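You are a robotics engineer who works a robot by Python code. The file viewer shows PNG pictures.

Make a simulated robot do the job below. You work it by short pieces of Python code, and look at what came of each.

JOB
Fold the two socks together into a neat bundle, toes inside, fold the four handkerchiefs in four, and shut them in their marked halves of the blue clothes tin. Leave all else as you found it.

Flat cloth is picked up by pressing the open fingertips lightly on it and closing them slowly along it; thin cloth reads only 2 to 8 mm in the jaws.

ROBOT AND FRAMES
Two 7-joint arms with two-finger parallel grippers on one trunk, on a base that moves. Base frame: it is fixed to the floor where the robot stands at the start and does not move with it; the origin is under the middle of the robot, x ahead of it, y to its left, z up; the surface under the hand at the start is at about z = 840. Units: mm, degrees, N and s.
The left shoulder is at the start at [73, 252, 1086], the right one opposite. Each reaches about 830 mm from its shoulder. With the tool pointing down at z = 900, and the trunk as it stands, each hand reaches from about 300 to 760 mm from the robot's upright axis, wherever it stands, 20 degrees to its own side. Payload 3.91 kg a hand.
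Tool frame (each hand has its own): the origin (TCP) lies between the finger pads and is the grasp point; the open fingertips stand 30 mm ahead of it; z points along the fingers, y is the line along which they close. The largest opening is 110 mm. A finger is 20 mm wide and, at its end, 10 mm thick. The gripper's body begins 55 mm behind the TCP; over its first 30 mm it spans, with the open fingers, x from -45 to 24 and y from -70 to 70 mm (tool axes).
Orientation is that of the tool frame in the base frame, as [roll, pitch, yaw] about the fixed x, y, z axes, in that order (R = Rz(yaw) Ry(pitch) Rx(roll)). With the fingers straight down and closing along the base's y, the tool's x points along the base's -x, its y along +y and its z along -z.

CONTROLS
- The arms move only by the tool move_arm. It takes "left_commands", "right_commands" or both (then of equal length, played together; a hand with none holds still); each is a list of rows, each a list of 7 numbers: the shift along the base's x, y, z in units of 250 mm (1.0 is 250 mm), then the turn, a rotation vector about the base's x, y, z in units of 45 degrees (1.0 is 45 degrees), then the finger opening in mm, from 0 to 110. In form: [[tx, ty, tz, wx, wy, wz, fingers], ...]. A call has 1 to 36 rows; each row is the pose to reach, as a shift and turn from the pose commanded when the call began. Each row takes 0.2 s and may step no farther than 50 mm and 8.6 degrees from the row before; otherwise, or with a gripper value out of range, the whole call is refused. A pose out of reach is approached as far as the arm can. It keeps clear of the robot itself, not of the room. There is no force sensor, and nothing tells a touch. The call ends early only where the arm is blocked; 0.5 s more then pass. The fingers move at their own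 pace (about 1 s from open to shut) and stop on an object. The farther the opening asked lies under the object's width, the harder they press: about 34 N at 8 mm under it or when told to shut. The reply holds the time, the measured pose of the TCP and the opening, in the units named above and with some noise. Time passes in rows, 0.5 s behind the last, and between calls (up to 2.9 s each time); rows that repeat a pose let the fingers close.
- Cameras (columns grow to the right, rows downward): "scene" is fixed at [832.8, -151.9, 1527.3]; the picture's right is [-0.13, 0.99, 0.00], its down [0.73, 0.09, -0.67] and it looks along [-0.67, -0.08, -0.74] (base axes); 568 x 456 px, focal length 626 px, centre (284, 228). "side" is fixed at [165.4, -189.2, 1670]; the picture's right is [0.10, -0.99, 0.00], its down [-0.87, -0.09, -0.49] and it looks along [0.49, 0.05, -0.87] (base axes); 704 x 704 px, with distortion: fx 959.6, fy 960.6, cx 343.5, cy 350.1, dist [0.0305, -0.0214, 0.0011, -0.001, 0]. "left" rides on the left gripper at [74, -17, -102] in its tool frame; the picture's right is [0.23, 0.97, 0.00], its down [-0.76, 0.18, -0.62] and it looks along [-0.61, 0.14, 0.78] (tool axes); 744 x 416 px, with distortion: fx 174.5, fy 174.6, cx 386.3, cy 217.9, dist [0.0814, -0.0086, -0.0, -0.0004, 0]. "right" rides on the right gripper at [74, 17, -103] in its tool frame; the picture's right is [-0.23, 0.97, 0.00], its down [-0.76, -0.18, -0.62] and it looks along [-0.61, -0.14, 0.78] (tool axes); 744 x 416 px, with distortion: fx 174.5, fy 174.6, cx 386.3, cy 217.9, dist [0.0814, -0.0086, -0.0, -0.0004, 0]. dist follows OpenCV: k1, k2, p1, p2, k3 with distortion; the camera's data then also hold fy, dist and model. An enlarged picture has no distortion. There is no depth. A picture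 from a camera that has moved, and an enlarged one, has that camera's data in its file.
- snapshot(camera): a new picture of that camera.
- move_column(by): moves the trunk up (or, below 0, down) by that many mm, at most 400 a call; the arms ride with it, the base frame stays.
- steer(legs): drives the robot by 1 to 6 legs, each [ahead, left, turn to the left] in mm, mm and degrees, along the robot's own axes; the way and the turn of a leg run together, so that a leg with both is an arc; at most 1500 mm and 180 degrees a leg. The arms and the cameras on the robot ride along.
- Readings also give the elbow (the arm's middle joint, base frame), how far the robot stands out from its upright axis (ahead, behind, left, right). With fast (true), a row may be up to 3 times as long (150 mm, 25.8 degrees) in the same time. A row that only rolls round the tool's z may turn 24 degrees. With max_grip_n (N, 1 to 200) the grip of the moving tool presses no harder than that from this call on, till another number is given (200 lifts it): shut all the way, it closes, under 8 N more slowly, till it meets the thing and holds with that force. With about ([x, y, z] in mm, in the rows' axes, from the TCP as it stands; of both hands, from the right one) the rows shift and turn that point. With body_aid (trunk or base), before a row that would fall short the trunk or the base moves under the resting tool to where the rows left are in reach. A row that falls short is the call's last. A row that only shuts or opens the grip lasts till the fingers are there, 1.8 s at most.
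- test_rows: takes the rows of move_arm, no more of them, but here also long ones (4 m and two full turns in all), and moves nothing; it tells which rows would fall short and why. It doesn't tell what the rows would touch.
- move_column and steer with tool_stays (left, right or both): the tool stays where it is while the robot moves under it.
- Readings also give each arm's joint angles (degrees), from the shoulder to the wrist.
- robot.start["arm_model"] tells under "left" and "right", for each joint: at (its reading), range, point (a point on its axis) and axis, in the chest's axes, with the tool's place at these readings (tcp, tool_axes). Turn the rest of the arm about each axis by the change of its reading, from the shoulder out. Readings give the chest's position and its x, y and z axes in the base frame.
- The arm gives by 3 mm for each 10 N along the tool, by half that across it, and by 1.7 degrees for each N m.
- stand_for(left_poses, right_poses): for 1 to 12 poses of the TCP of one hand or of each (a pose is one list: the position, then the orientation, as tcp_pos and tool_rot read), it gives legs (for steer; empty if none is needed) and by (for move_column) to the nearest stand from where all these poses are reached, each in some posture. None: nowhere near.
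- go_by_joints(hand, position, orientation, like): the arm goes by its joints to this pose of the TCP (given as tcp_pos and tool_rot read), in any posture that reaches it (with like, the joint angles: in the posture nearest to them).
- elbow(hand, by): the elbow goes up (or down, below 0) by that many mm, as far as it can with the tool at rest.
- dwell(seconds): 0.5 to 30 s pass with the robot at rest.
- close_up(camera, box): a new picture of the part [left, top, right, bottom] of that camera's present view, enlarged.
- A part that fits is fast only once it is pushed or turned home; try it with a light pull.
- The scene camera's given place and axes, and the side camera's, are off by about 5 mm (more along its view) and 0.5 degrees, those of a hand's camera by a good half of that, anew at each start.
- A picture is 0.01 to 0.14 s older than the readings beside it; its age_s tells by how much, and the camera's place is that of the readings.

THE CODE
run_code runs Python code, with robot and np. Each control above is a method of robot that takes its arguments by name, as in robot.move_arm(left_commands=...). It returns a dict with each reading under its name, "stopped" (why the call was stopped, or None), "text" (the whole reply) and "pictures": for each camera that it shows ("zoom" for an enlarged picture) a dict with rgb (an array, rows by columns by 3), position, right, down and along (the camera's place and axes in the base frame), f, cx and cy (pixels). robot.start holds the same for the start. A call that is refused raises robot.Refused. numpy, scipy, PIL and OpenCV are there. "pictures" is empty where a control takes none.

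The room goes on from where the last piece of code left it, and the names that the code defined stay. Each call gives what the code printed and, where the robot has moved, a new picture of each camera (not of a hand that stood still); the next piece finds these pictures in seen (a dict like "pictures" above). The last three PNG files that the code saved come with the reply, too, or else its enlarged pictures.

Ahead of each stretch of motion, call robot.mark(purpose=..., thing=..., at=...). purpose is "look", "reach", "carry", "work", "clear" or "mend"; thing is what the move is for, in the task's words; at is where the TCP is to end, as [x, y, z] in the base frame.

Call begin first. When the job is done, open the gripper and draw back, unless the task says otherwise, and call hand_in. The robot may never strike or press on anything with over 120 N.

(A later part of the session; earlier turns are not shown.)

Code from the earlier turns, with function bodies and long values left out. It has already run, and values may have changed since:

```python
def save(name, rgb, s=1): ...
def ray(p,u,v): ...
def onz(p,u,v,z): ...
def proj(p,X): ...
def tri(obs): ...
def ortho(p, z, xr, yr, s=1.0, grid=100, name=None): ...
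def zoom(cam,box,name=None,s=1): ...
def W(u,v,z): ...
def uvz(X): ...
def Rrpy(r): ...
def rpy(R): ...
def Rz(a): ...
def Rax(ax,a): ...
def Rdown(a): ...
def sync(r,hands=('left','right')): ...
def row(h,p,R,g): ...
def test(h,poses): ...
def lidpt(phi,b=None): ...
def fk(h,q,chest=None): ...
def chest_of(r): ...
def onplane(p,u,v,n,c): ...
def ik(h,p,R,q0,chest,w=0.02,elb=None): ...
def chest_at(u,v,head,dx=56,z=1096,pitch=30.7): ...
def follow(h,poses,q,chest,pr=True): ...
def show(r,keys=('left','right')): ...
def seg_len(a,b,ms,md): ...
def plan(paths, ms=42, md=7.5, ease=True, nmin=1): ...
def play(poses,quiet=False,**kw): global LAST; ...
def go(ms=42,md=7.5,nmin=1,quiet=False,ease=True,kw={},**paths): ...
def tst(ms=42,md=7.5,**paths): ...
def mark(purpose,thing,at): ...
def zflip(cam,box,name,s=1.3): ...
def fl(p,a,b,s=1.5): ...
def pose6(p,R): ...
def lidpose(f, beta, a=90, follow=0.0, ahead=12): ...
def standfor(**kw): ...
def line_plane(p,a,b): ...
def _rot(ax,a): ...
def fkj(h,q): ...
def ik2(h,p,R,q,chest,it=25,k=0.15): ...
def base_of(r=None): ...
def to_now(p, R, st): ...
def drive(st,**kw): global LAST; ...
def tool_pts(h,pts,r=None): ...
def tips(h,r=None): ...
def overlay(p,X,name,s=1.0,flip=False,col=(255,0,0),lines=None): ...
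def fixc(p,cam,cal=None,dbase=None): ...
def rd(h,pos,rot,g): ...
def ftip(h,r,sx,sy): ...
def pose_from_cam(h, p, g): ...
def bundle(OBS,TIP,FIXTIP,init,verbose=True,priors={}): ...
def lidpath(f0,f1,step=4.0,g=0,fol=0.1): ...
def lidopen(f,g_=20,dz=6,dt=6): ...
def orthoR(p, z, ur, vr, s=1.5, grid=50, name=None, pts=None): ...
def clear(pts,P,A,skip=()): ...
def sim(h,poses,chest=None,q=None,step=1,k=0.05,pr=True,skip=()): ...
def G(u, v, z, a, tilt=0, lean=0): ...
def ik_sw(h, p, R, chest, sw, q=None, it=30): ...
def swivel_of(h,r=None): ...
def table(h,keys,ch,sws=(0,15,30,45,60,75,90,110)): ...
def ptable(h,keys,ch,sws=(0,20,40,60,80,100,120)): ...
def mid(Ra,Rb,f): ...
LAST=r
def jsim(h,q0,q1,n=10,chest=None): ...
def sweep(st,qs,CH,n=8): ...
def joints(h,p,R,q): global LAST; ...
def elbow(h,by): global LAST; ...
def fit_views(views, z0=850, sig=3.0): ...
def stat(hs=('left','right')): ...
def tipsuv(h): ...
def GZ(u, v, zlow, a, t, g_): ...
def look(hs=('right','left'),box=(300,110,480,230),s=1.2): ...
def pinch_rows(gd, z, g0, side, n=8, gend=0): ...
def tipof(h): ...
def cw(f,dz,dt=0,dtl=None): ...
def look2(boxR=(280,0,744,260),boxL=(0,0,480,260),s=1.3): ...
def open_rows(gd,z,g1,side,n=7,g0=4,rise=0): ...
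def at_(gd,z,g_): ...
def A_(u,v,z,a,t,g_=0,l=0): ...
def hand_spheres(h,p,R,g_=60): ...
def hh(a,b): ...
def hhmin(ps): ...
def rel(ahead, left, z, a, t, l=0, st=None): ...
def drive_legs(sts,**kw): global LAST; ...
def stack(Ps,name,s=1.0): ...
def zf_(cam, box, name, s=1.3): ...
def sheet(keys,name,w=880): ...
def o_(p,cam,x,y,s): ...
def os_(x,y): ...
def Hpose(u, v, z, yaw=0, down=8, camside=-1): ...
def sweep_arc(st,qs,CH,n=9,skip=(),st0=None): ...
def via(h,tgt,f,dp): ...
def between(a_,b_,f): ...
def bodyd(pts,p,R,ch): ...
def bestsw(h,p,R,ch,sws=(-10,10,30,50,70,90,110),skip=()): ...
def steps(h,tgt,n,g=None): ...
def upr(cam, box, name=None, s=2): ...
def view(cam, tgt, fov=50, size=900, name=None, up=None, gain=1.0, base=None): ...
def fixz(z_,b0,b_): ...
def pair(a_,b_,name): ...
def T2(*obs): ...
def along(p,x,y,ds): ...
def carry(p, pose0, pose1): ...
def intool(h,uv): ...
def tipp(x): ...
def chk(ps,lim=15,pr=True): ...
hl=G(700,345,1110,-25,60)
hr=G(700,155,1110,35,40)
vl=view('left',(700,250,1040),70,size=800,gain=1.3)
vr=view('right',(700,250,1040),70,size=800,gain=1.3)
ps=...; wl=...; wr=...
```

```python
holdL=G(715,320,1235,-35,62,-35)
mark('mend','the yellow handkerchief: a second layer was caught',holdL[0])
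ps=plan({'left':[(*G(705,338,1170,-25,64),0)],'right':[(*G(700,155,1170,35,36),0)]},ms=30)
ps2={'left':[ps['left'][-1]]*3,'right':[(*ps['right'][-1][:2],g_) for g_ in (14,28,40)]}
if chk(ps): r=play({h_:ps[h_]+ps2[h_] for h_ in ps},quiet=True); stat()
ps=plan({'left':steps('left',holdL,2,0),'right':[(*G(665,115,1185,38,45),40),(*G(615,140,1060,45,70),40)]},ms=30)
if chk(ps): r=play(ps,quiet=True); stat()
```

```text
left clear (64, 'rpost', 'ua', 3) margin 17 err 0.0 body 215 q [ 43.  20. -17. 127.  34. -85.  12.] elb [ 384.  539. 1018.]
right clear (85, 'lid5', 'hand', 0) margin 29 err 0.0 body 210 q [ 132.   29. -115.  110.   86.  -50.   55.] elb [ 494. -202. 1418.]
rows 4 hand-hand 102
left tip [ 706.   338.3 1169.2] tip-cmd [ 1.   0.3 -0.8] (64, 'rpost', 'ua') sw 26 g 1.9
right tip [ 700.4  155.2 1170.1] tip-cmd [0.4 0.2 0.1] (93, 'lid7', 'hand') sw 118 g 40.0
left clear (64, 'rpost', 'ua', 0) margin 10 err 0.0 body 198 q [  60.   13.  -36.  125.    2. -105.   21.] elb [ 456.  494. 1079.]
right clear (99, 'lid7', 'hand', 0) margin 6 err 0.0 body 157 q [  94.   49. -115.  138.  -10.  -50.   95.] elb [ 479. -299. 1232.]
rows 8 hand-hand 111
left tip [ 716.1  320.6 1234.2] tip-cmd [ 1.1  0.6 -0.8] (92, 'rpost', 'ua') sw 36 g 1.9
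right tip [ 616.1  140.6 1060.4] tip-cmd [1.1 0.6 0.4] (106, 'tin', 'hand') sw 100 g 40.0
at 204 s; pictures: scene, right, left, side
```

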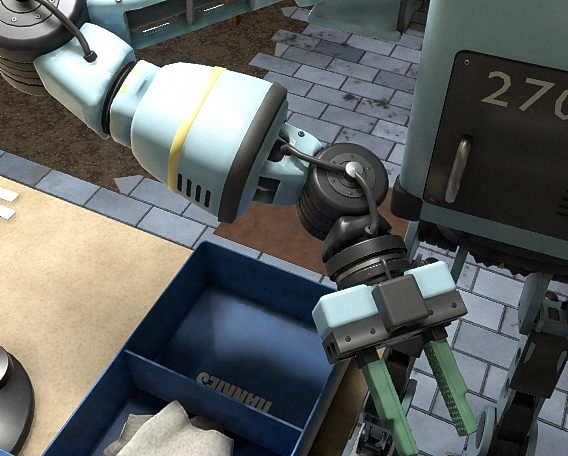

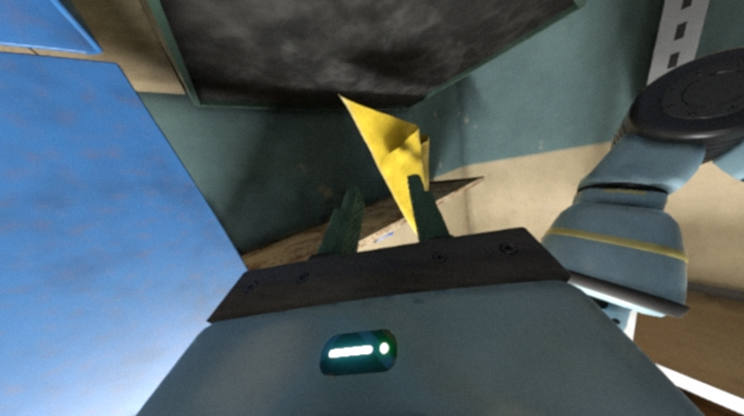

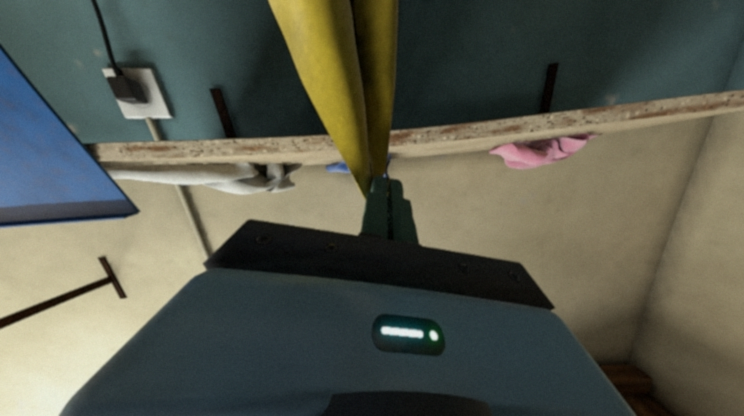

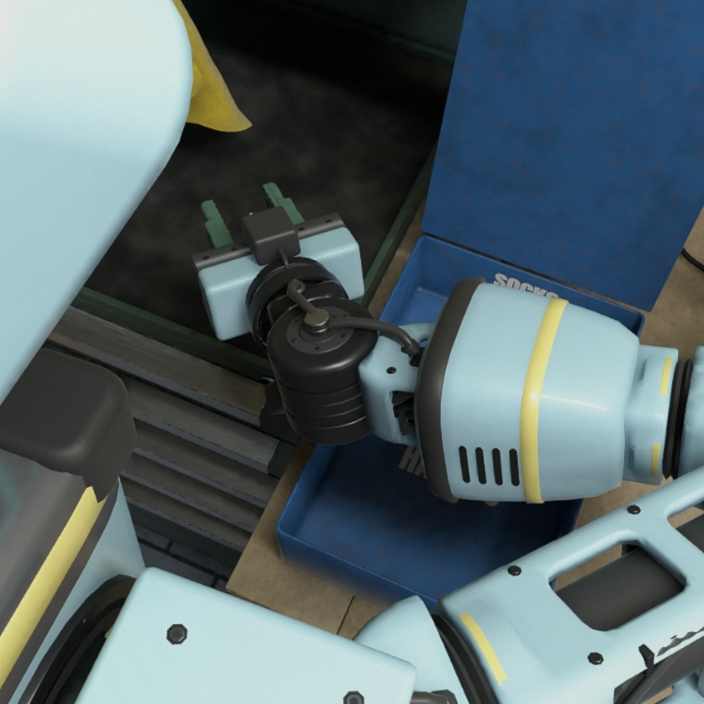

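```python
vr=view('right',(730,290,1040),45,size=800,gain=1.1); vs=view('side',(740,260,980),14,size=800,gain=1.6); pair(vr,vs,'a.png')
print(T2((seen['right'],338,94),(seen['side'],252,124)))
```

```text
(array([812. , 241.1, 913.3]), [2.5, 2.5])
at 208 s; pictures: a.png
```

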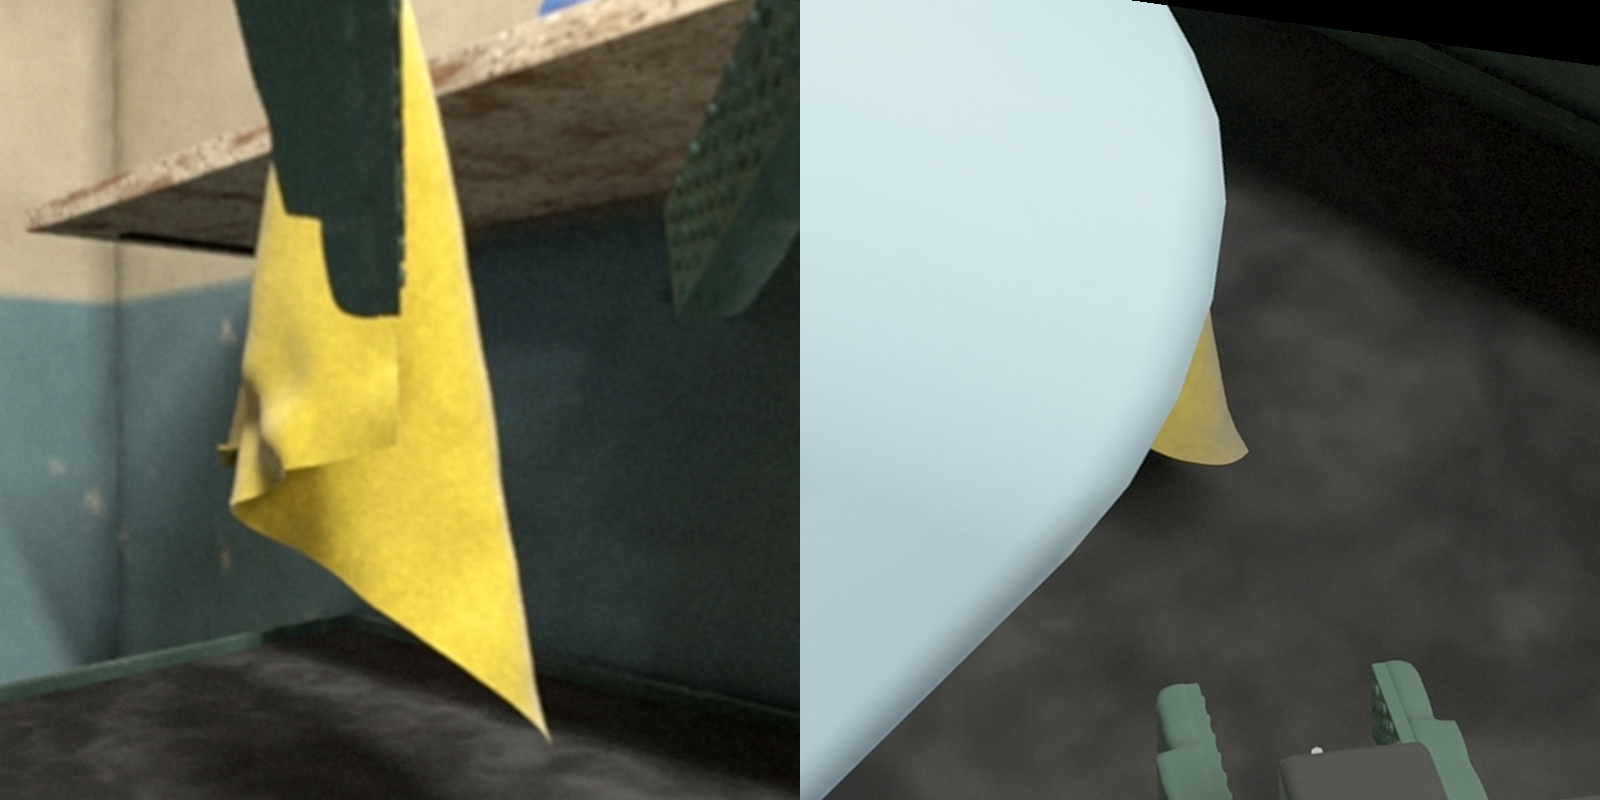

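```python
def yawed(pose,dy,tip):
    R_=Rz(dy)*pose[1]; return W(*tip)-R_.as_matrix()[:,2]*30,R_
print(along(vr,396,443,(260,280,300,320)),along(vr,232,503,(280,300,320,340)),along(vr,550,745,(320,350,380)))
for dy,tp_ in ((-60,(690,290,1235)),(-80,(690,270,1235)),(-80,(670,250,1235))):
    cand=yawed(holdL,dy,tp_); pr_=G(600,130,1030,62,82)
    ps=plan({'left':[(*cand,0)],'right':[(*pr_,34)]},ms=30,md=6); print(dy); chk(ps)
```

```text
[array([ 676.,  235., 1028.]), array([ 690.,  250., 1027.]), array([ 704.,  264., 1026.]), array([ 717.,  279., 1025.])] [array([ 653.,  279., 1010.]), array([ 664.,  295., 1008.]), array([ 675.,  311., 1006.]), array([ 686.,  328., 1004.])] [array([737., 231., 933.]), array([760., 248., 923.]), array([782., 265., 914.])]
-60
left clear (25, 'rpost', 'ua', 10) margin 12 err 0.0 body 195 q [ 56.  24. -16. 114.  72. -80. -25.] elb [ 424.  564. 1073.]
right clear (44, 'tin', 'hand', 10) margin 6 err 0.0 body 158 q [ 69.  59. -98. 128. -57. -18. 117.] elb [ 414. -342. 1160.]
rows 11 hand-hand 190
-80
left clear (31, 'rpost', 'ua', 10) margin 12 err 0.0 body 196 q [ 61.  21. -18.  99.  89. -85. -45.] elb [ 448.  546. 1094.]
right clear (44, 'tin', 'hand', 14) margin 6 err 0.0 body 157 q [ 69.  59. -98. 128. -57. -18. 117.] elb [ 414. -342. 1160.]
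rows 15 hand-hand 188
-80
left clear (37, 'rpost', 'ua', 10) margin 11 err 0.0 body 195 q [ 60.  20. -18. 104.  87. -84. -41.] elb [ 445.  541. 1085.]
right clear (44, 'tin', 'hand', 14) margin 6 err 0.0 body 157 q [ 69.  59. -98. 128. -57. -18. 117.] elb [ 414. -342. 1160.]
rows 15 hand-hand 188
at 208 s; pictures: none, as the robot has not moved
```

```python
holdL1=yawed(holdL,-75,(675,255,1255)); pr_=G(600,140,1052,60,82)
ps=plan({'left':[(*holdL1,0)],'right':[(*pr_,34)]},ms=30,md=5.5)
if chk(ps,lim=25):
    mark('reach','a corner of the yellow handkerchief',pr_[0])
    r=play(ps,quiet=True); stat()
```

```text
left clear (41, 'rpost', 'ua', 10) margin 11 err 0.0 body 195 q [ 61.  19. -17. 106.  83. -85. -35.] elb [ 450.  538. 1092.]
right clear (66, 'tin', 'hand', 14) margin 6 err 0.0 body 157 q [  76.   58. -103.  131.  -45.  -24.  110.] elb [ 430. -336. 1177.]
rows 15 hand-hand 187
left tip [ 676.7  255.3 1254.8] tip-cmd [ 1.7  0.3 -0.2] (50, 'rpost', 'ua') sw 25 g 1.9
right tip [ 601.   139.7 1051.9] tip-cmd [ 1.  -0.3 -0.1] (66, 'tin', 'hand') sw 95 g 34.2
at 211 s; pictures: scene, right, left, side
```

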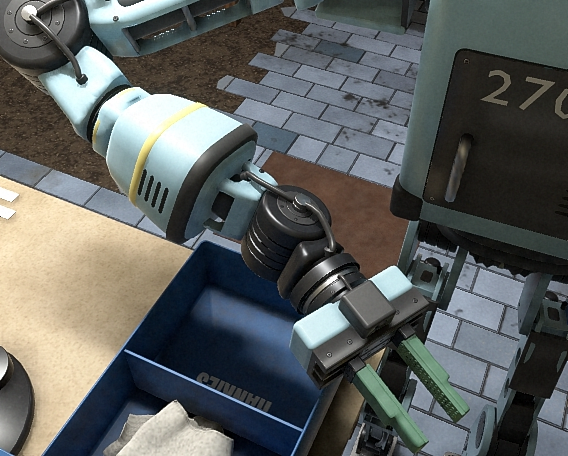

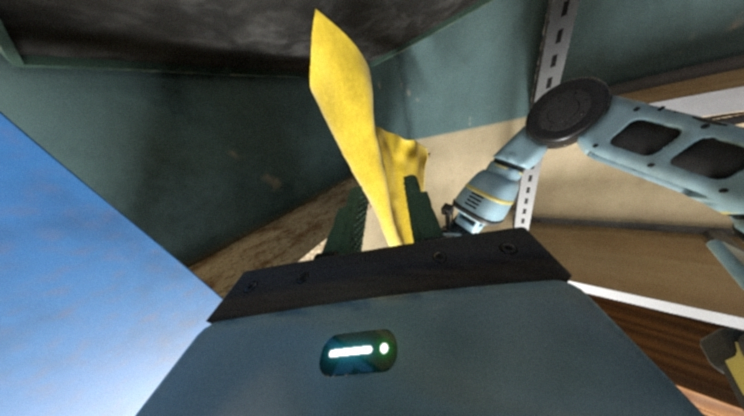

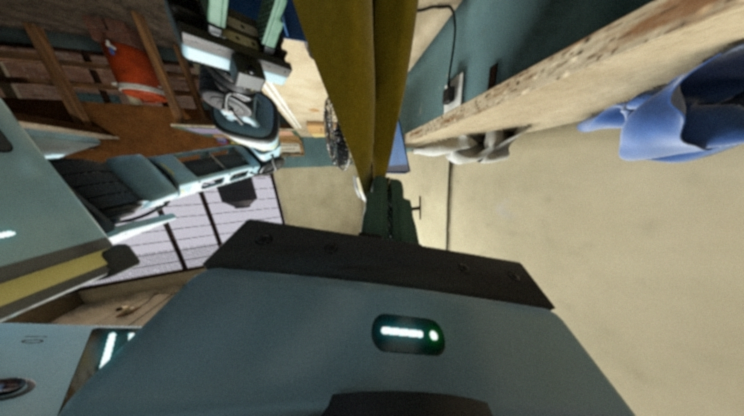

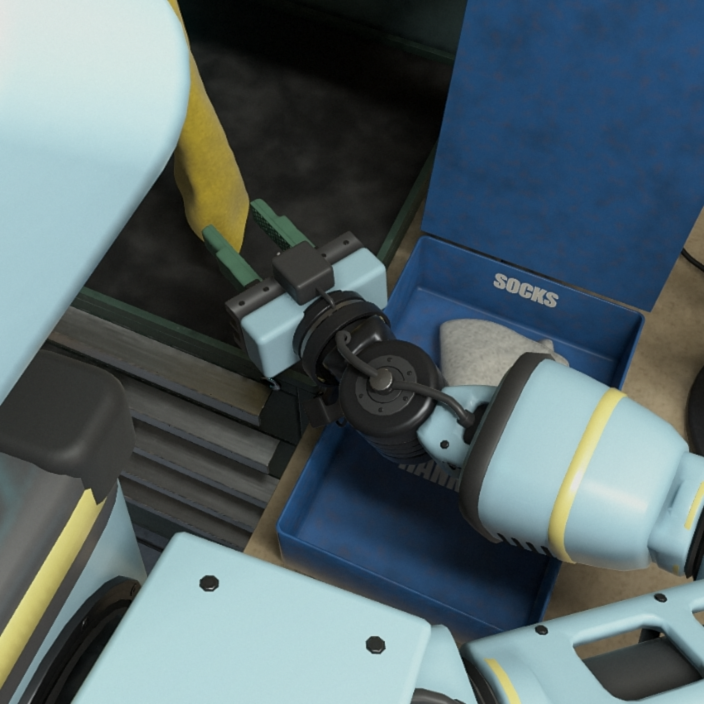

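```python
vr1=view('right',(655,265,1060),40,size=800,gain=0.9); vs1=view('side',(660,240,1040),14,size=800,gain=1.5); pair(vr1,vs1,'a.png')
vrc=carry(vr,holdL,holdL1)
# the earlier ray of the corner, drawn into the present view
o_1,d_1=ray(vrc,396,443); print([(t_,proj(vr1,o_1+d_1*t_)[0].round(0)) for t_ in (260,280,300,320,340)])
```

```text
[(260, array([116., 422.])), (280, array([204., 426.])), (300, array([292., 430.])), (320, array([379., 433.])), (340, array([466., 437.]))]
at 215 s; pictures: a.png
```

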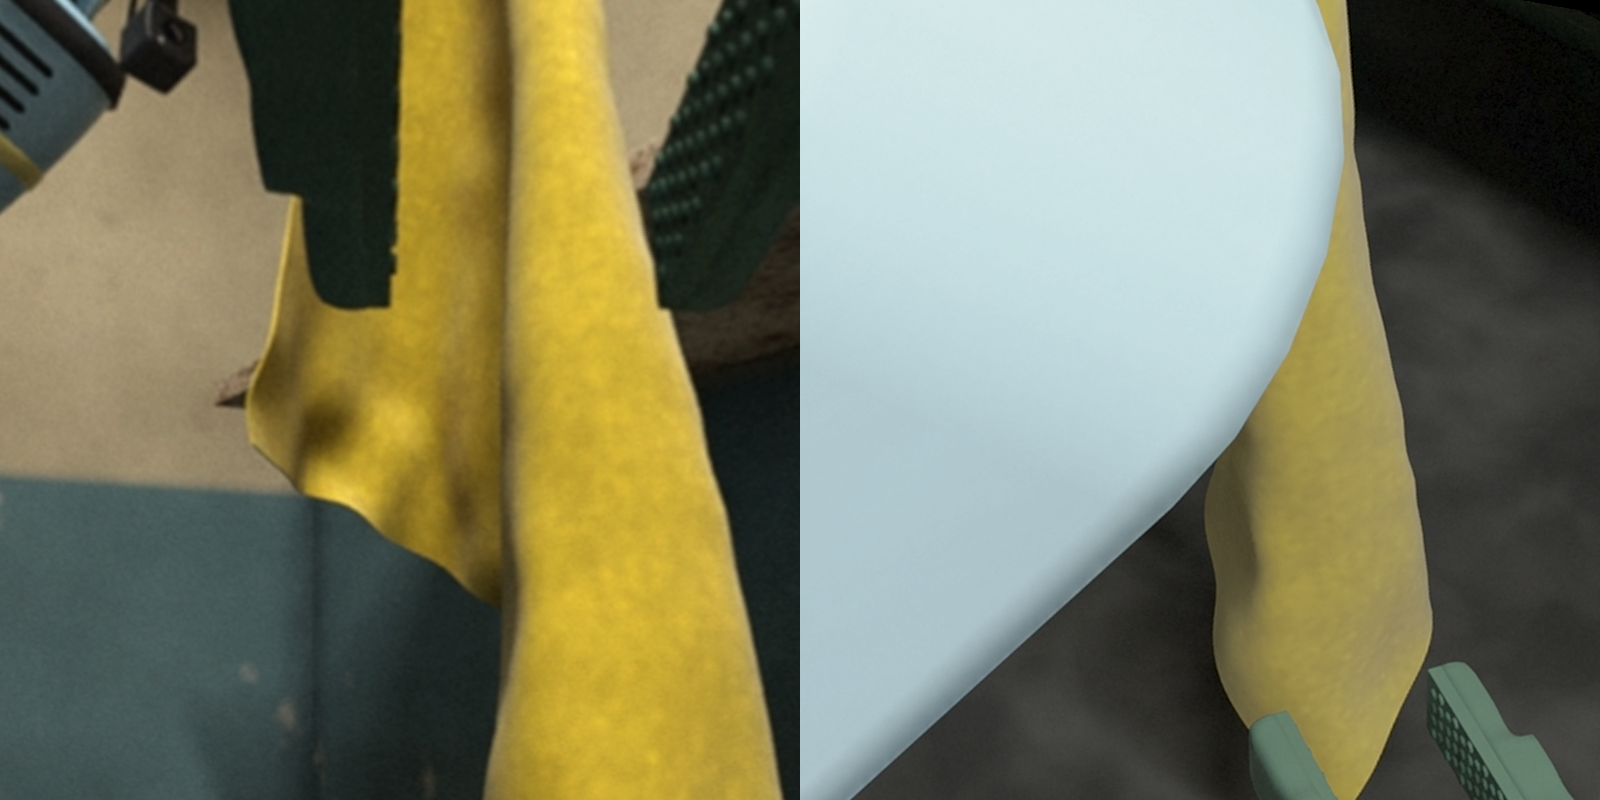

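```python
print('corner',T2((vr1,250,443),(vrc,396,443)))
print('b',T2((vr1,302,495),(vrc,340,458)),T2((vr1,350,507),(vrc,285,472)),T2((vr1,440,562),(vrc,265,492)),T2((vr1,498,605),(vrc,232,503)))
print('tube',T2((vr1,600,440),(vrc,495,445)),T2((vr1,505,440),(vrc,495,445)), T2((vr1,700,440),(vs1,575,330)))
```

```text
corner (array([ 610.1,  256.4, 1044.8]), [1.7, 1.7])
b (array([ 628.5,  266.4, 1037.5]), [3.9, 3.9]) (array([ 647.3,  276.8, 1034.6]), [1.7, 1.7]) (array([ 673.4,  273.8, 1023.6]), [4.1, 4.1]) (array([ 695.5,  278.2, 1015.5]), [6.7, 6.7])
tube (array([ 655.6,  189.1, 1040.3]), [2.9, 2.9]) (array([ 640.3,  199.8, 1040.8]), [3.1, 3.1]) (array([ 706.6,  215. , 1045.9]), [2.5, 2.5])
at 215 s; pictures: none, as the robot has not moved
```

```python
gp=G(627,266,1050,32,86)
wr=[(*G(578,195,1050,45,84),32),(*G(582,236,1048,34,86),30),(*gp,30)]
ps=plan({'right':wr},ms=25)
if chk(ps):
    mark('reach','a corner of the yellow handkerchief',gp[0])
    r=play(ps,quiet=True); stat(['right'])
    vr3=view('right',(620,262,1052),40,size=800,gain=1.0); save('a.png',vr3['rgb'])
```

```text
right clear (64, 'tin', 'hand', 0) margin 9 err 0.0 body 105 q [  68.   20. -100.  120.  -30.  -75.   92.] elb [ 510. -149. 1098.]
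rows 8 hand-hand 161
right tip [ 628.5  266.1 1050. ] tip-cmd [ 1.5  0.1 -0. ] (77, 'tin', 'fa') sw 76 g 30.1
at 217 s; pictures: scene, right, side, a.png
```

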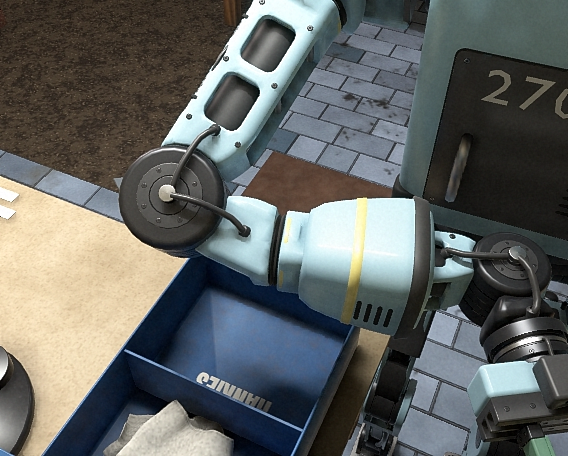

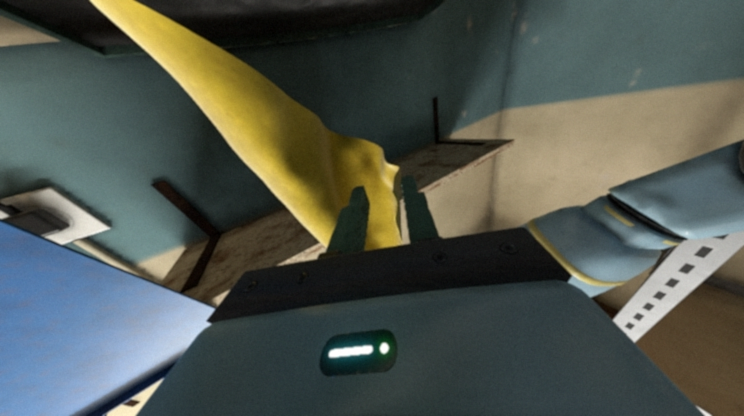

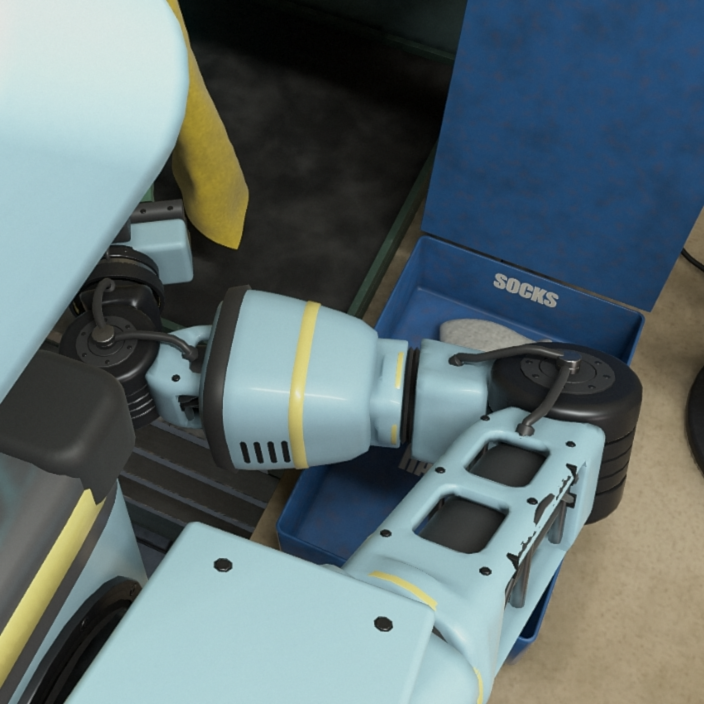

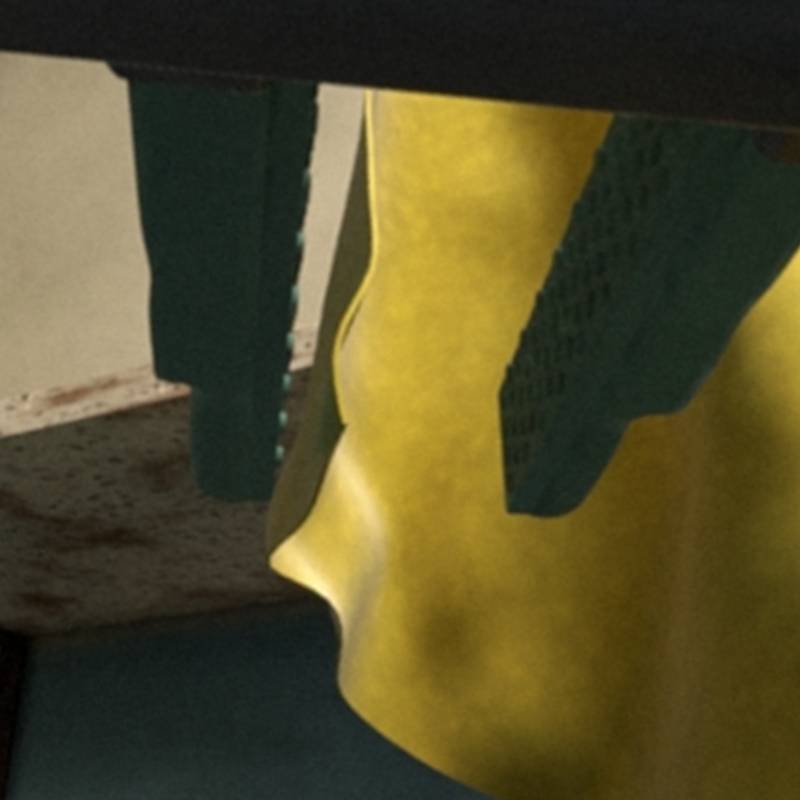

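```python
c_,e_=T2((vr3,346,427),(vr1,250,443)); tc=intool('right',c_); print(c_,e_,tc)
if -4<tc[0]<15 and 0<tc[2]<17:
    r=play({'right':[(*gp,0)]},quiet=True); stat(['right'])
hl=G(700,365,1140,-30,58); hr=G(700,155,1140,35,42)
wl=[(W(*uvz(G(690,325,1215,0,60)[0])),between(holdL1[1],hl[1],.55),0),(*hl,0)]; wr=[(*G(665,195,1085,34,64),0),(*hr,0)]
ps=plan({'left':wl,'right':wr},ms=25,md=6); print([round(np.linalg.norm(tipp(a_)-tipp(b_))) for a_,b_ in zip(ps['left'],ps['right'])]); print(chk(ps))
```

```text
[ 614.1  266.7 1045.6] [0.6, 0.6] [ 5.1  7.4 19.8]
[202, 188, 178, 172, 171, 168, 169, 180, 199, 210]
left clear (29, 'rb3', 'ua', 5) margin 20 err 0.0 body 243 q [ 42.  27. -15. 124.  45. -84.   7.] elb [ 367.  575. 1027.]
right clear (67, 'fan', 'ua', 6) margin 16 err 0.0 body 151 q [103.  35. -88. 116.  62. -67.  56.] elb [ 523. -232. 1286.]
rows 10 hand-hand 103
True
at 217 s; pictures: none, as the robot has not moved
```

```python
gp=(gp[0]+gp[1].apply([-2,4,9]),gp[1])
r=play({'right':[(*gp,28),(*gp,0)]},quiet=True); stat(['right'])
vr3=view('right',(625,270,1052),40,size=800,gain=1.0)
hl=G(700,350,1135,-30,58); hr=G(700,140,1135,32,42)
wl=[(G(690,310,1215,0,60)[0],between(holdL1[1],hl[1],.55),0),(*hl,0)]; wr=[(*G(665,190,1085,34,64),0),(*hr,0)]
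ps=plan({'left':wl,'right':wr},ms=25,md=6); print([round(np.linalg.norm(tipp(a_)-tipp(b_))) for a_,b_ in zip(ps['left'],ps['right'])])
if chk(ps,lim=25) and LAST['right_grip_width']>1:
    mark('work','the yellow handkerchief: spreading it',hl[0])
    r=play(ps,quiet=True); stat()
    vl=view('left',(700,240,1040),75,size=800,gain=1.3); vr=view('right',(700,250,1040),75,size=800,gain=1.3); pair(vl,vr,'a.png')
```

```text
right tip [ 633.9  274.8 1052.1] tip-cmd [1.2 0.5 0.7] (79, 'tin', 'fa') sw 75 g 1.9
[200, 185, 174, 168, 165, 162, 164, 177, 198, 210]
left clear (35, 'rpost', 'ua', 4) margin 20 err 0.0 body 236 q [ 42.  26. -17. 124.  43. -84.   8.] elb [ 370.  567. 1024.]
right clear (70, 'fan', 'ua', 6) margin 16 err 0.0 body 156 q [101.  37. -88. 118.  60. -69.  59.] elb [ 519. -241. 1280.]
rows 10 hand-hand 98
left tip [ 700.8  350.4 1135.1] tip-cmd [0.8 0.4 0.1] (45, 'rb3', 'ua') sw 31 g 1.9
right tip [ 701.   140.4 1135. ] tip-cmd [1.  0.4 0. ] (77, 'fan', 'ua') sw 90 g 1.9
at 222 s; pictures: scene, right, left, side, a.png
```

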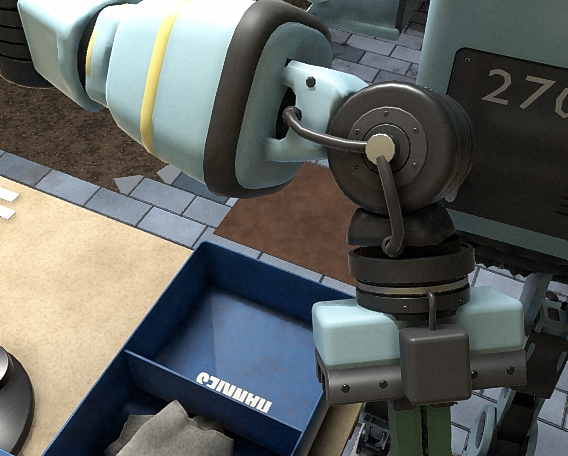

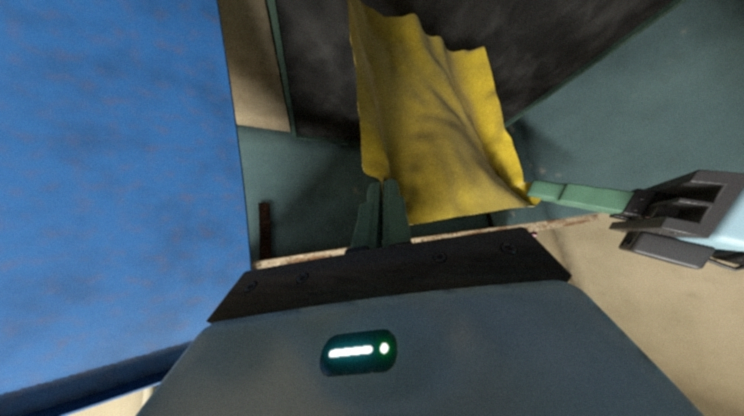

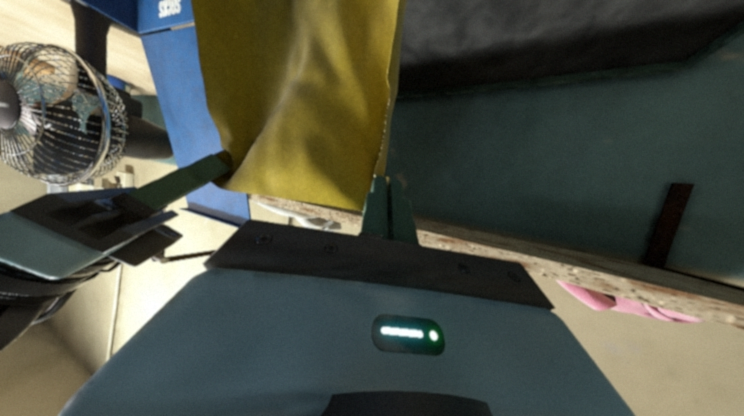

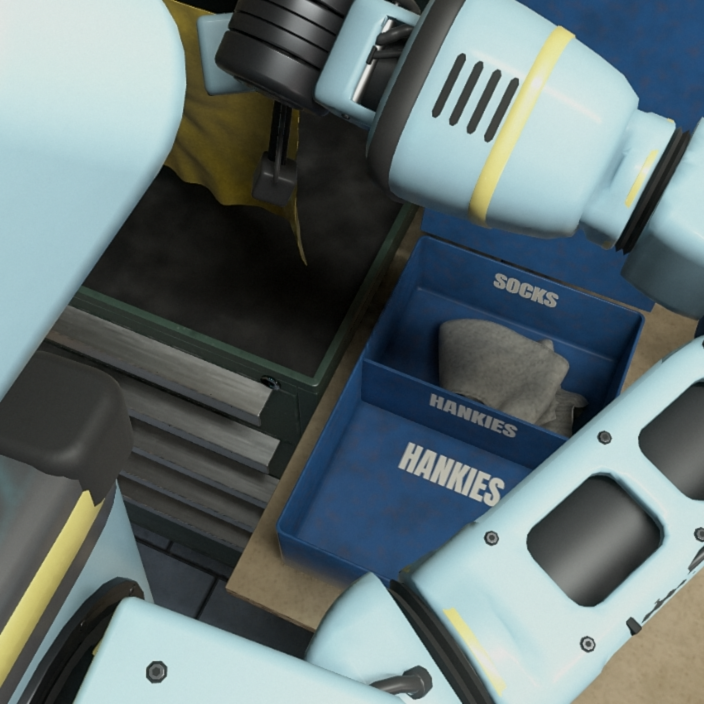

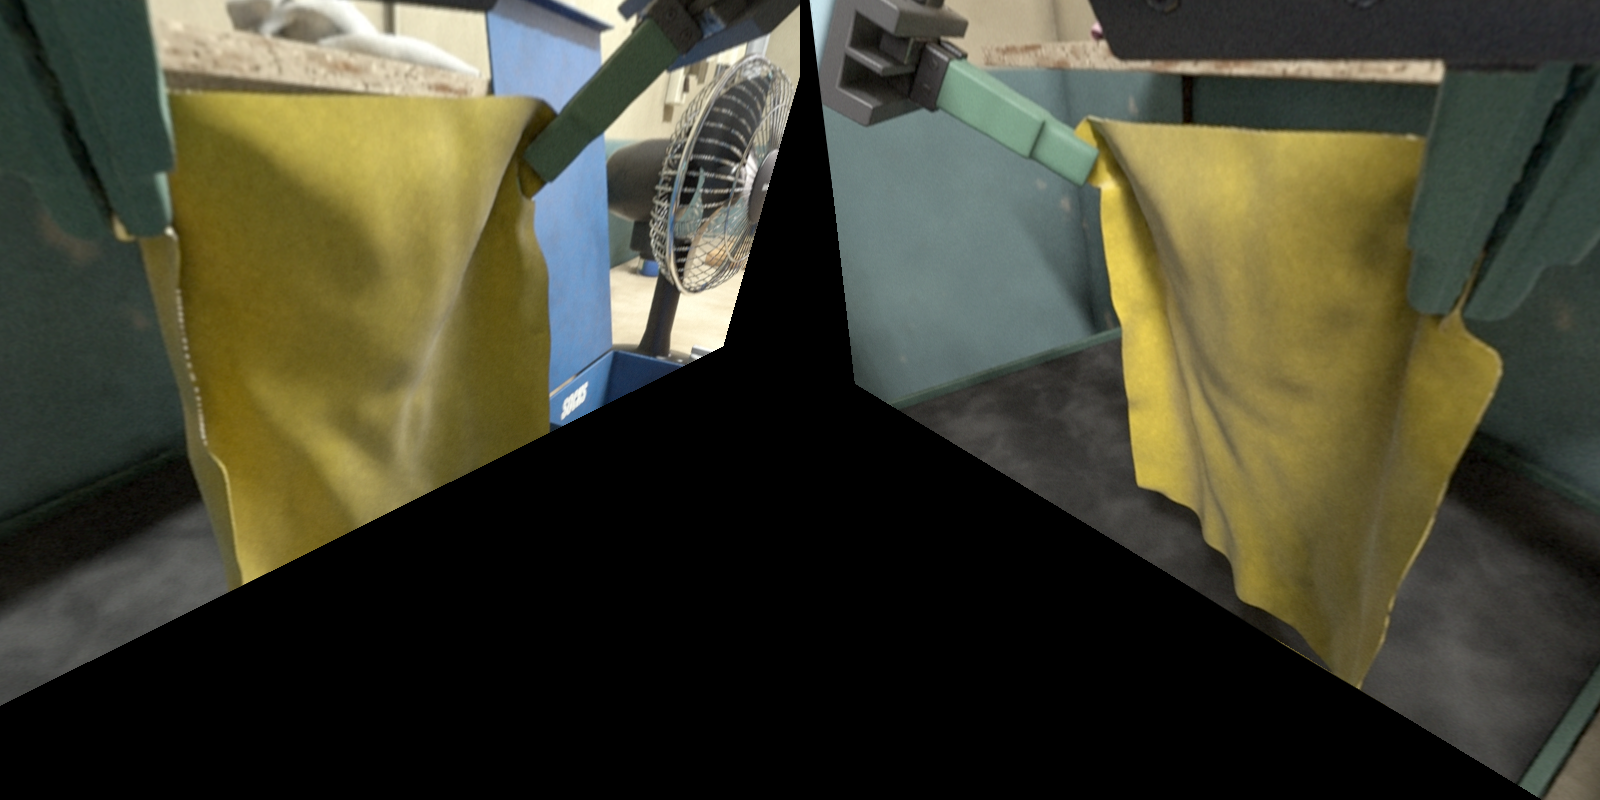

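```python
vs=view('side',(690,190,940),16,size=800,gain=1.7); vr=view('right',(700,240,960),50,size=800,gain=1.3); pair(vs,vr,'a.png')
```

```text
at 225 s; pictures: a.png
```

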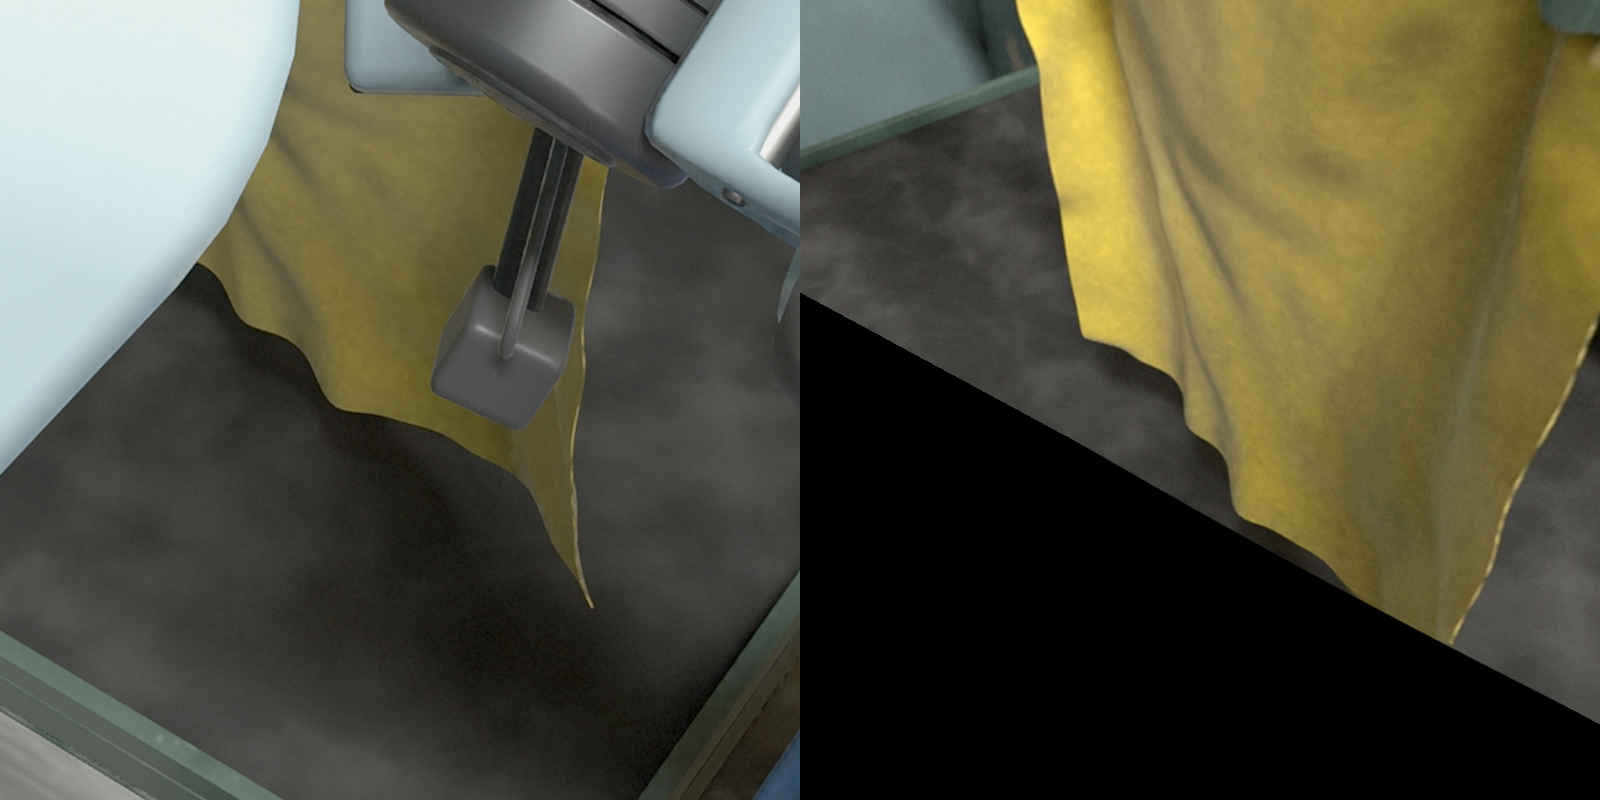

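```python
b1=T2((vs,336,407),(vr,438,514)); b2=T2((vs,243,322),(vr,387,425)); print(b1,b2)
zb_=(b1[0][2]+b2[0][2])/2
print('BL',uvz(onz(vr,283,337,zb_)),'BR',uvz(onz(vs,592,608,zb_)),'kink',uvz(onz(vs,525,482,zb_)), 'mat rim',uvz(onz(vs,640,798,860)),uvz(onz(vs,340,798,860)))
```

```text
(array([723. , 240.2, 866.6]), [1.4, 1.4]) (array([725.9, 281.4, 886.4]), [2.9, 2.9])
BL [730.6 372.7 876.5] BR [693.6 114.9 876.5] kink [725.3 161.5 876.5] mat rim [648.9  68.3 860. ] [594.6 149.3 860. ]
at 225 s; pictures: none, as the robot has not moved
```

```python
def both(u,z,vc,sp,al,tl,ar,tr,g=0,ll=0,lr=0): return (*G(u,vc+sp/2,z,al,tl,ll),g),(*G(u,vc-sp/2,z,ar,tr,lr),g)
def two(W_): return {'left':[w[0] for w in W_],'right':[w[1] for w in W_]}
VC=250
W1=[both(765,1140,VC,218,-38,52,38,42),both(772,1108,VC,222,-40,48,40,40)]
W2=[both(735,1094,VC,222,-42,42,42,35),both(680,1045,VC,223,-45,32,45,26),both(628,995,VC,224,-48,22,48,18)]
W3=[both(680,975,VC,224,-50,14,50,12),both(725,915,VC,225,-52,6,52,5),both(742,862,VC,226,-55,0,55,0)]
ps=plan(two(W1+W2+W3),ms=22,md=5)
sim('left',ps['left'],step=3); sim('right',ps['right'],step=3); chk(ps)
```

```text
[ 689.  365. 1152.] e 0.0 mg 23 body 245 (41, 'rb3', 'ua') q [ 44.  26. -18. 121.  45. -83.   6.] elb [ 378.  569. 1032.]
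[ 748.  374. 1153.] e 0.0 mg 31 body 265 (27, 'rb3', 'ua') q [ 54.  24. -21. 102.  54. -84.  -6.] elb [ 419.  563. 1070.]
[ 720.  374. 1116.] e 0.0 mg 25 body 269 (20, 'rb3', 'ua') q [ 53.  26. -23. 104.  56. -90.  -7.] elb [ 410.  572. 1067.]
[ 673.  373. 1074.] e 0.0 mg 19 body 271 (15, 'rb3', 'ua') q [ 49.  29. -27. 110.  56. -96.  -5.] elb [ 390.  584. 1055.]
[ 628.  371. 1030.] e 0.0 mg 14 body 255 (12, 'rb3', 'ua') q [  45.   32.  -32.  115.   56. -101.   -2.] elb [ 372.  595. 1046.]
[ 671.  368. 1006.] e 0.0 mg 13 body 269 (20, 'rb3', 'ua') q [  54.   28.  -40.   99.   55. -102.   -8.] elb [ 411.  572. 1067.]
[712. 366. 958.] e 0.0 mg 16 body 257 (45, 'rpost', 'ua') q [ 59.  22. -47.  82.  52. -99. -16.] elb [ 438.  541. 1079.]
[739. 363. 901.] e 0.0 mg 21 body 240 (41, 'wshelf', 'fa') q [ 62.  15. -53.  62.  48. -94. -25.] elb [ 459.  500. 1086.]
[742. 363. 892.] e 0.0 mg 22 body 238 (44, 'wshelf', 'fa') q [ 63.  14. -53.  59.  48. -93. -26.] elb [ 462.  492. 1088.]
left worst (12, 'rb3', 'ua', 12) margin 13 err 0.0 body 238
[ 694.  129. 1158.] e 0.0 mg 29 body 242 (76, 'lid6', 'hand') q [101.  37. -87. 115.  61. -67.  56.] elb [ 519. -240. 1280.]
[ 751.  128. 1157.] e 0.0 mg 42 body 274 (20, 'lid6', 'hand') q [100.  35. -87. 102.  69. -59.  39.] elb [ 524. -230. 1276.]
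[ 722.  127. 1119.] e 0.0 mg 40 body 270 (31, 'lid5', 'hand') q [ 99.  35. -89. 104.  72. -62.  36.] elb [ 524. -231. 1267.]
[ 675.  129. 1076.] e 0.0 mg 35 body 258 (58, 'lid4', 'hand') q [ 97.  34. -93. 109.  73. -66.  38.] elb [ 526. -227. 1258.]
[ 629.  131. 1031.] e 0.0 mg 31 body 245 (61, 'fan', 'ua') q [ 95.  33. -96. 113.  73. -69.  40.] elb [ 530. -217. 1245.]
[ 671.  133. 1006.] e 0.0 mg 44 body 274 (51, 'lid3', 'hand') q [ 94.  27. -97.  98.  80. -71.  27.] elb [ 541. -185. 1238.]
[713. 135. 958.] e 0.0 mg 42 body 273 (43, 'lid2', 'hand') q [ 90.  19. -99.  80.  84. -71.  15.] elb [ 549. -143. 1215.]
[739. 137. 901.] e 0.0 mg 33 body 250 (20, 'lid3', 'fa') q [  85.   10. -101.   60.   86.  -72.    2.] elb [ 549.  -92. 1184.]
[742. 137. 892.] e 0.0 mg 32 body 246 (17, 'lid3', 'fa') q [  84.    9. -101.   57.   86.  -72.   -1.] elb [ 548.  -82. 1178.]
right worst (13, 'lid6', 'hand', 4) margin 29 err 0.0 body 242
left clear (12, 'rb3', 'ua', 12) margin 13 err 0.0 body 238 q [ 63.  14. -53.  59.  48. -93. -26.] elb [ 462.  492. 1088.]
right clear (13, 'lid6', 'hand', 4) margin 29 err 0.0 body 242 q [  84.    9. -101.   57.   86.  -72.   -1.] elb [ 548.  -82. 1178.]
rows 23 hand-hand 102
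at 225 s; pictures: none, as the robot has not moved
```

```python
VC=270
def mkW(VC):
    W1=[both(760,1140,VC,218,-35,55,30,45),both(768,1108,VC,222,-36,52,30,42)]
    W2=[both(732,1094,VC,222,-38,48,32,38),both(680,1045,VC,223,-40,42,35,30),both(628,995,VC,224,-42,35,38,22)]
    W3=[both(680,975,VC,224,-45,24,40,14),both(725,915,VC,225,-48,12,42,6),both(742,862,VC,226,-50,4,45,2)]
    return W1,W2,W3
W1,W2,W3=mkW(VC)
ch=chest_of(LAST)
ptable('left',[w[0][:2] for w in W1+W2+W3],ch,sws=(-10,0,10,20,30))
ptable('right',[w[1][:2] for w in W1+W2+W3],ch,sws=(50,60,70,80,90,100))
```

```text
[ 740.  393. 1157.] |  69wsh j6:  12 |  69wsh j6:  16 |  69wsh j6:  21 |  59rpo j6:  27 |  25rb3 j6:  33 
[ 749.  395. 1126.] |  55wsh j6:  13 |  55wsh j6:  17 |  55wsh j6:  22 |  55wsh j6:  28 |  33rb3 j6:  34 
[ 714.  395. 1114.] |  84wsh j6:   6 |  84wsh j6:  10 |  84wsh j6:  16 |  67rpo j6:  21 |  35rb3 j6:  28 
[ 665.  394. 1067.] | 129wsh j6:   1 | 116rb3 j6:   5 |  97rpo j6:  10 |  74rb3 j6:  16 |  51rb3 j6:  23 
[ 615.  394. 1020.] | 129rpo j6:  -3 | 125rpo j6:   1 | 108rb3 j6:   6 |  85rpo j6:  11 |  60rb3 j6:  18 
[ 671.  391. 1002.] | 120wsh j6:  -3 | 120wsh j6:  -1 | 120wsh j6:   2 |  96rpo j6:   7 |  64rpo j6:  12 
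[721. 387. 944.] |  59wsh j6:   5 |  59wsh j6:   5 |  59wsh j6:   7 |  59wsh j6:   9 |  59wsh j6:  13 
[741. 385. 892.] |  51wsh j6:  13 |  51wsh j6:  12 |  51wsh j6:  13 |  51wsh j6:  15 |  51wsh j6:  17 
[ 742.  150. 1161.] |  52lid j6:  26 |  52lid j6:  32 |  52lid j6:  38 |  52lid j4:  39 |  52lid j4:  39 |  52lid j4:  39 
[ 751.  149. 1130.] |  42lid j6:  28 |  42lid j6:  33 |  42lid j6:  39 |  42lid j4:  42 |  42lid j4:  42 |  42lid j4:  42 
[ 716.  149. 1118.] |  59lid j6:  23 |  59lid j6:  29 |  59lid j6:  35 |  59lid j4:  37 |  59lid j4:  37 |  59lid j4:  37 
[ 668.  150. 1071.] |  84lid j6:  18 |  84lid j6:  24 |  72fan j6:  31 |  63fan j4:  32 |  59fan j4:  32 |  69fan j4:  32 
[ 619.  151. 1023.] |  70tin j6:  14 |  98fan j6:  20 |  80fan j6:  27 |  67fan j4:  29 |  59fan j4:  29 |  61fan j4:  29 
[ 674.  153. 1004.] |  68lid j6:  14 |  68lid j6:  20 |  68lid j6:  27 |  68lid j6:  34 |  64fan j6:  41 |  65fan j3:  43 
[723. 155. 945.] |  46wsh j6:  19 |  46lid j6:  24 |  44lid j6:  29 |  42lid j6:  35 |  41lid j2:  38 |  43lid j2:  37 
[741. 156. 892.] |  34lid j6:  25 |  31lid j2:  28 |  27lid j2:  30 |  25lid j2:  30 |  24lid j2:  30 |  26lid j2:  30 
at 225 s; pictures: none, as the robot has not moved
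```

```python
ps=plan(two(W1+W2),ms=20,md=5)
ok=chk(ps,lim=22)
if not ok:
    elbow('left',-25); ok=chk(ps,lim=22)
if ok:
    mark('work','the yellow handkerchief: first fold',W2[-1][0][0])
    r=play(ps,quiet=True); stat()
    vs=view('side',(720,230,870),22,size=800,gain=1.6); vr=view('right',(730,190,870),70,size=800,gain=1.3); vl=view('left',(730,360,870),70,size=800,gain=1.3); pair(vl,vr,'a.png'); save('b.png',vs['rgb'])
```

```text
left clear (18, 'rb3', 'ua', 7) margin 22 err 0.0 body 244 q [ 32.  36. -21. 122.  53. -89.  -3.] elb [ 311.  612. 1019.]
right clear (45, 'lid5', 'hand', 5) margin 28 err 0.0 body 232 q [ 93.  29. -96. 115.  65. -71.  57.] elb [ 537. -198. 1233.]
rows 15 hand-hand 131
t 225.6 stopped None base [239.4, 93.5, -13.9] chest [226.8, 98.3, 1261.4] travel [-513.0, 2.0] out [530.0, 280.0, 410.0, 490.0]
left uvz [ 679.4  363.1 1150.4] cmd [ 678.   362.7 1150.9] rot [179.8, 57.9, 131.7] g 1.9 elb [ 373.  521. 1003.] q [ 39.  17. -11. 124.  38. -90.   0.]
swivel 20
left clear (58, 'rpost', 'ua', 6) margin 18 err 0.0 body 216 q [ 29.  27. -14. 122.  48. -97.  -9.] elb [311. 571. 990.]
right clear (45, 'lid5', 'hand', 5) margin 28 err 0.0 body 232 q [ 93.  29. -96. 115.  65. -71.  57.] elb [ 537. -198. 1233.]
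rows 15 hand-hand 131
left tip [629.2 382.6 994.4] tip-cmd [ 1.2  0.6 -0.6] (60, 'rb3', 'fa') sw 30 g 1.9
right tip [629.4 158.3 994.7] tip-cmd [ 1.4  0.3 -0.3] (58, 'fan', 'ua') sw 91 g 1.9
at 229 s; pictures: scene, right, left, side, a.png, b.png
```

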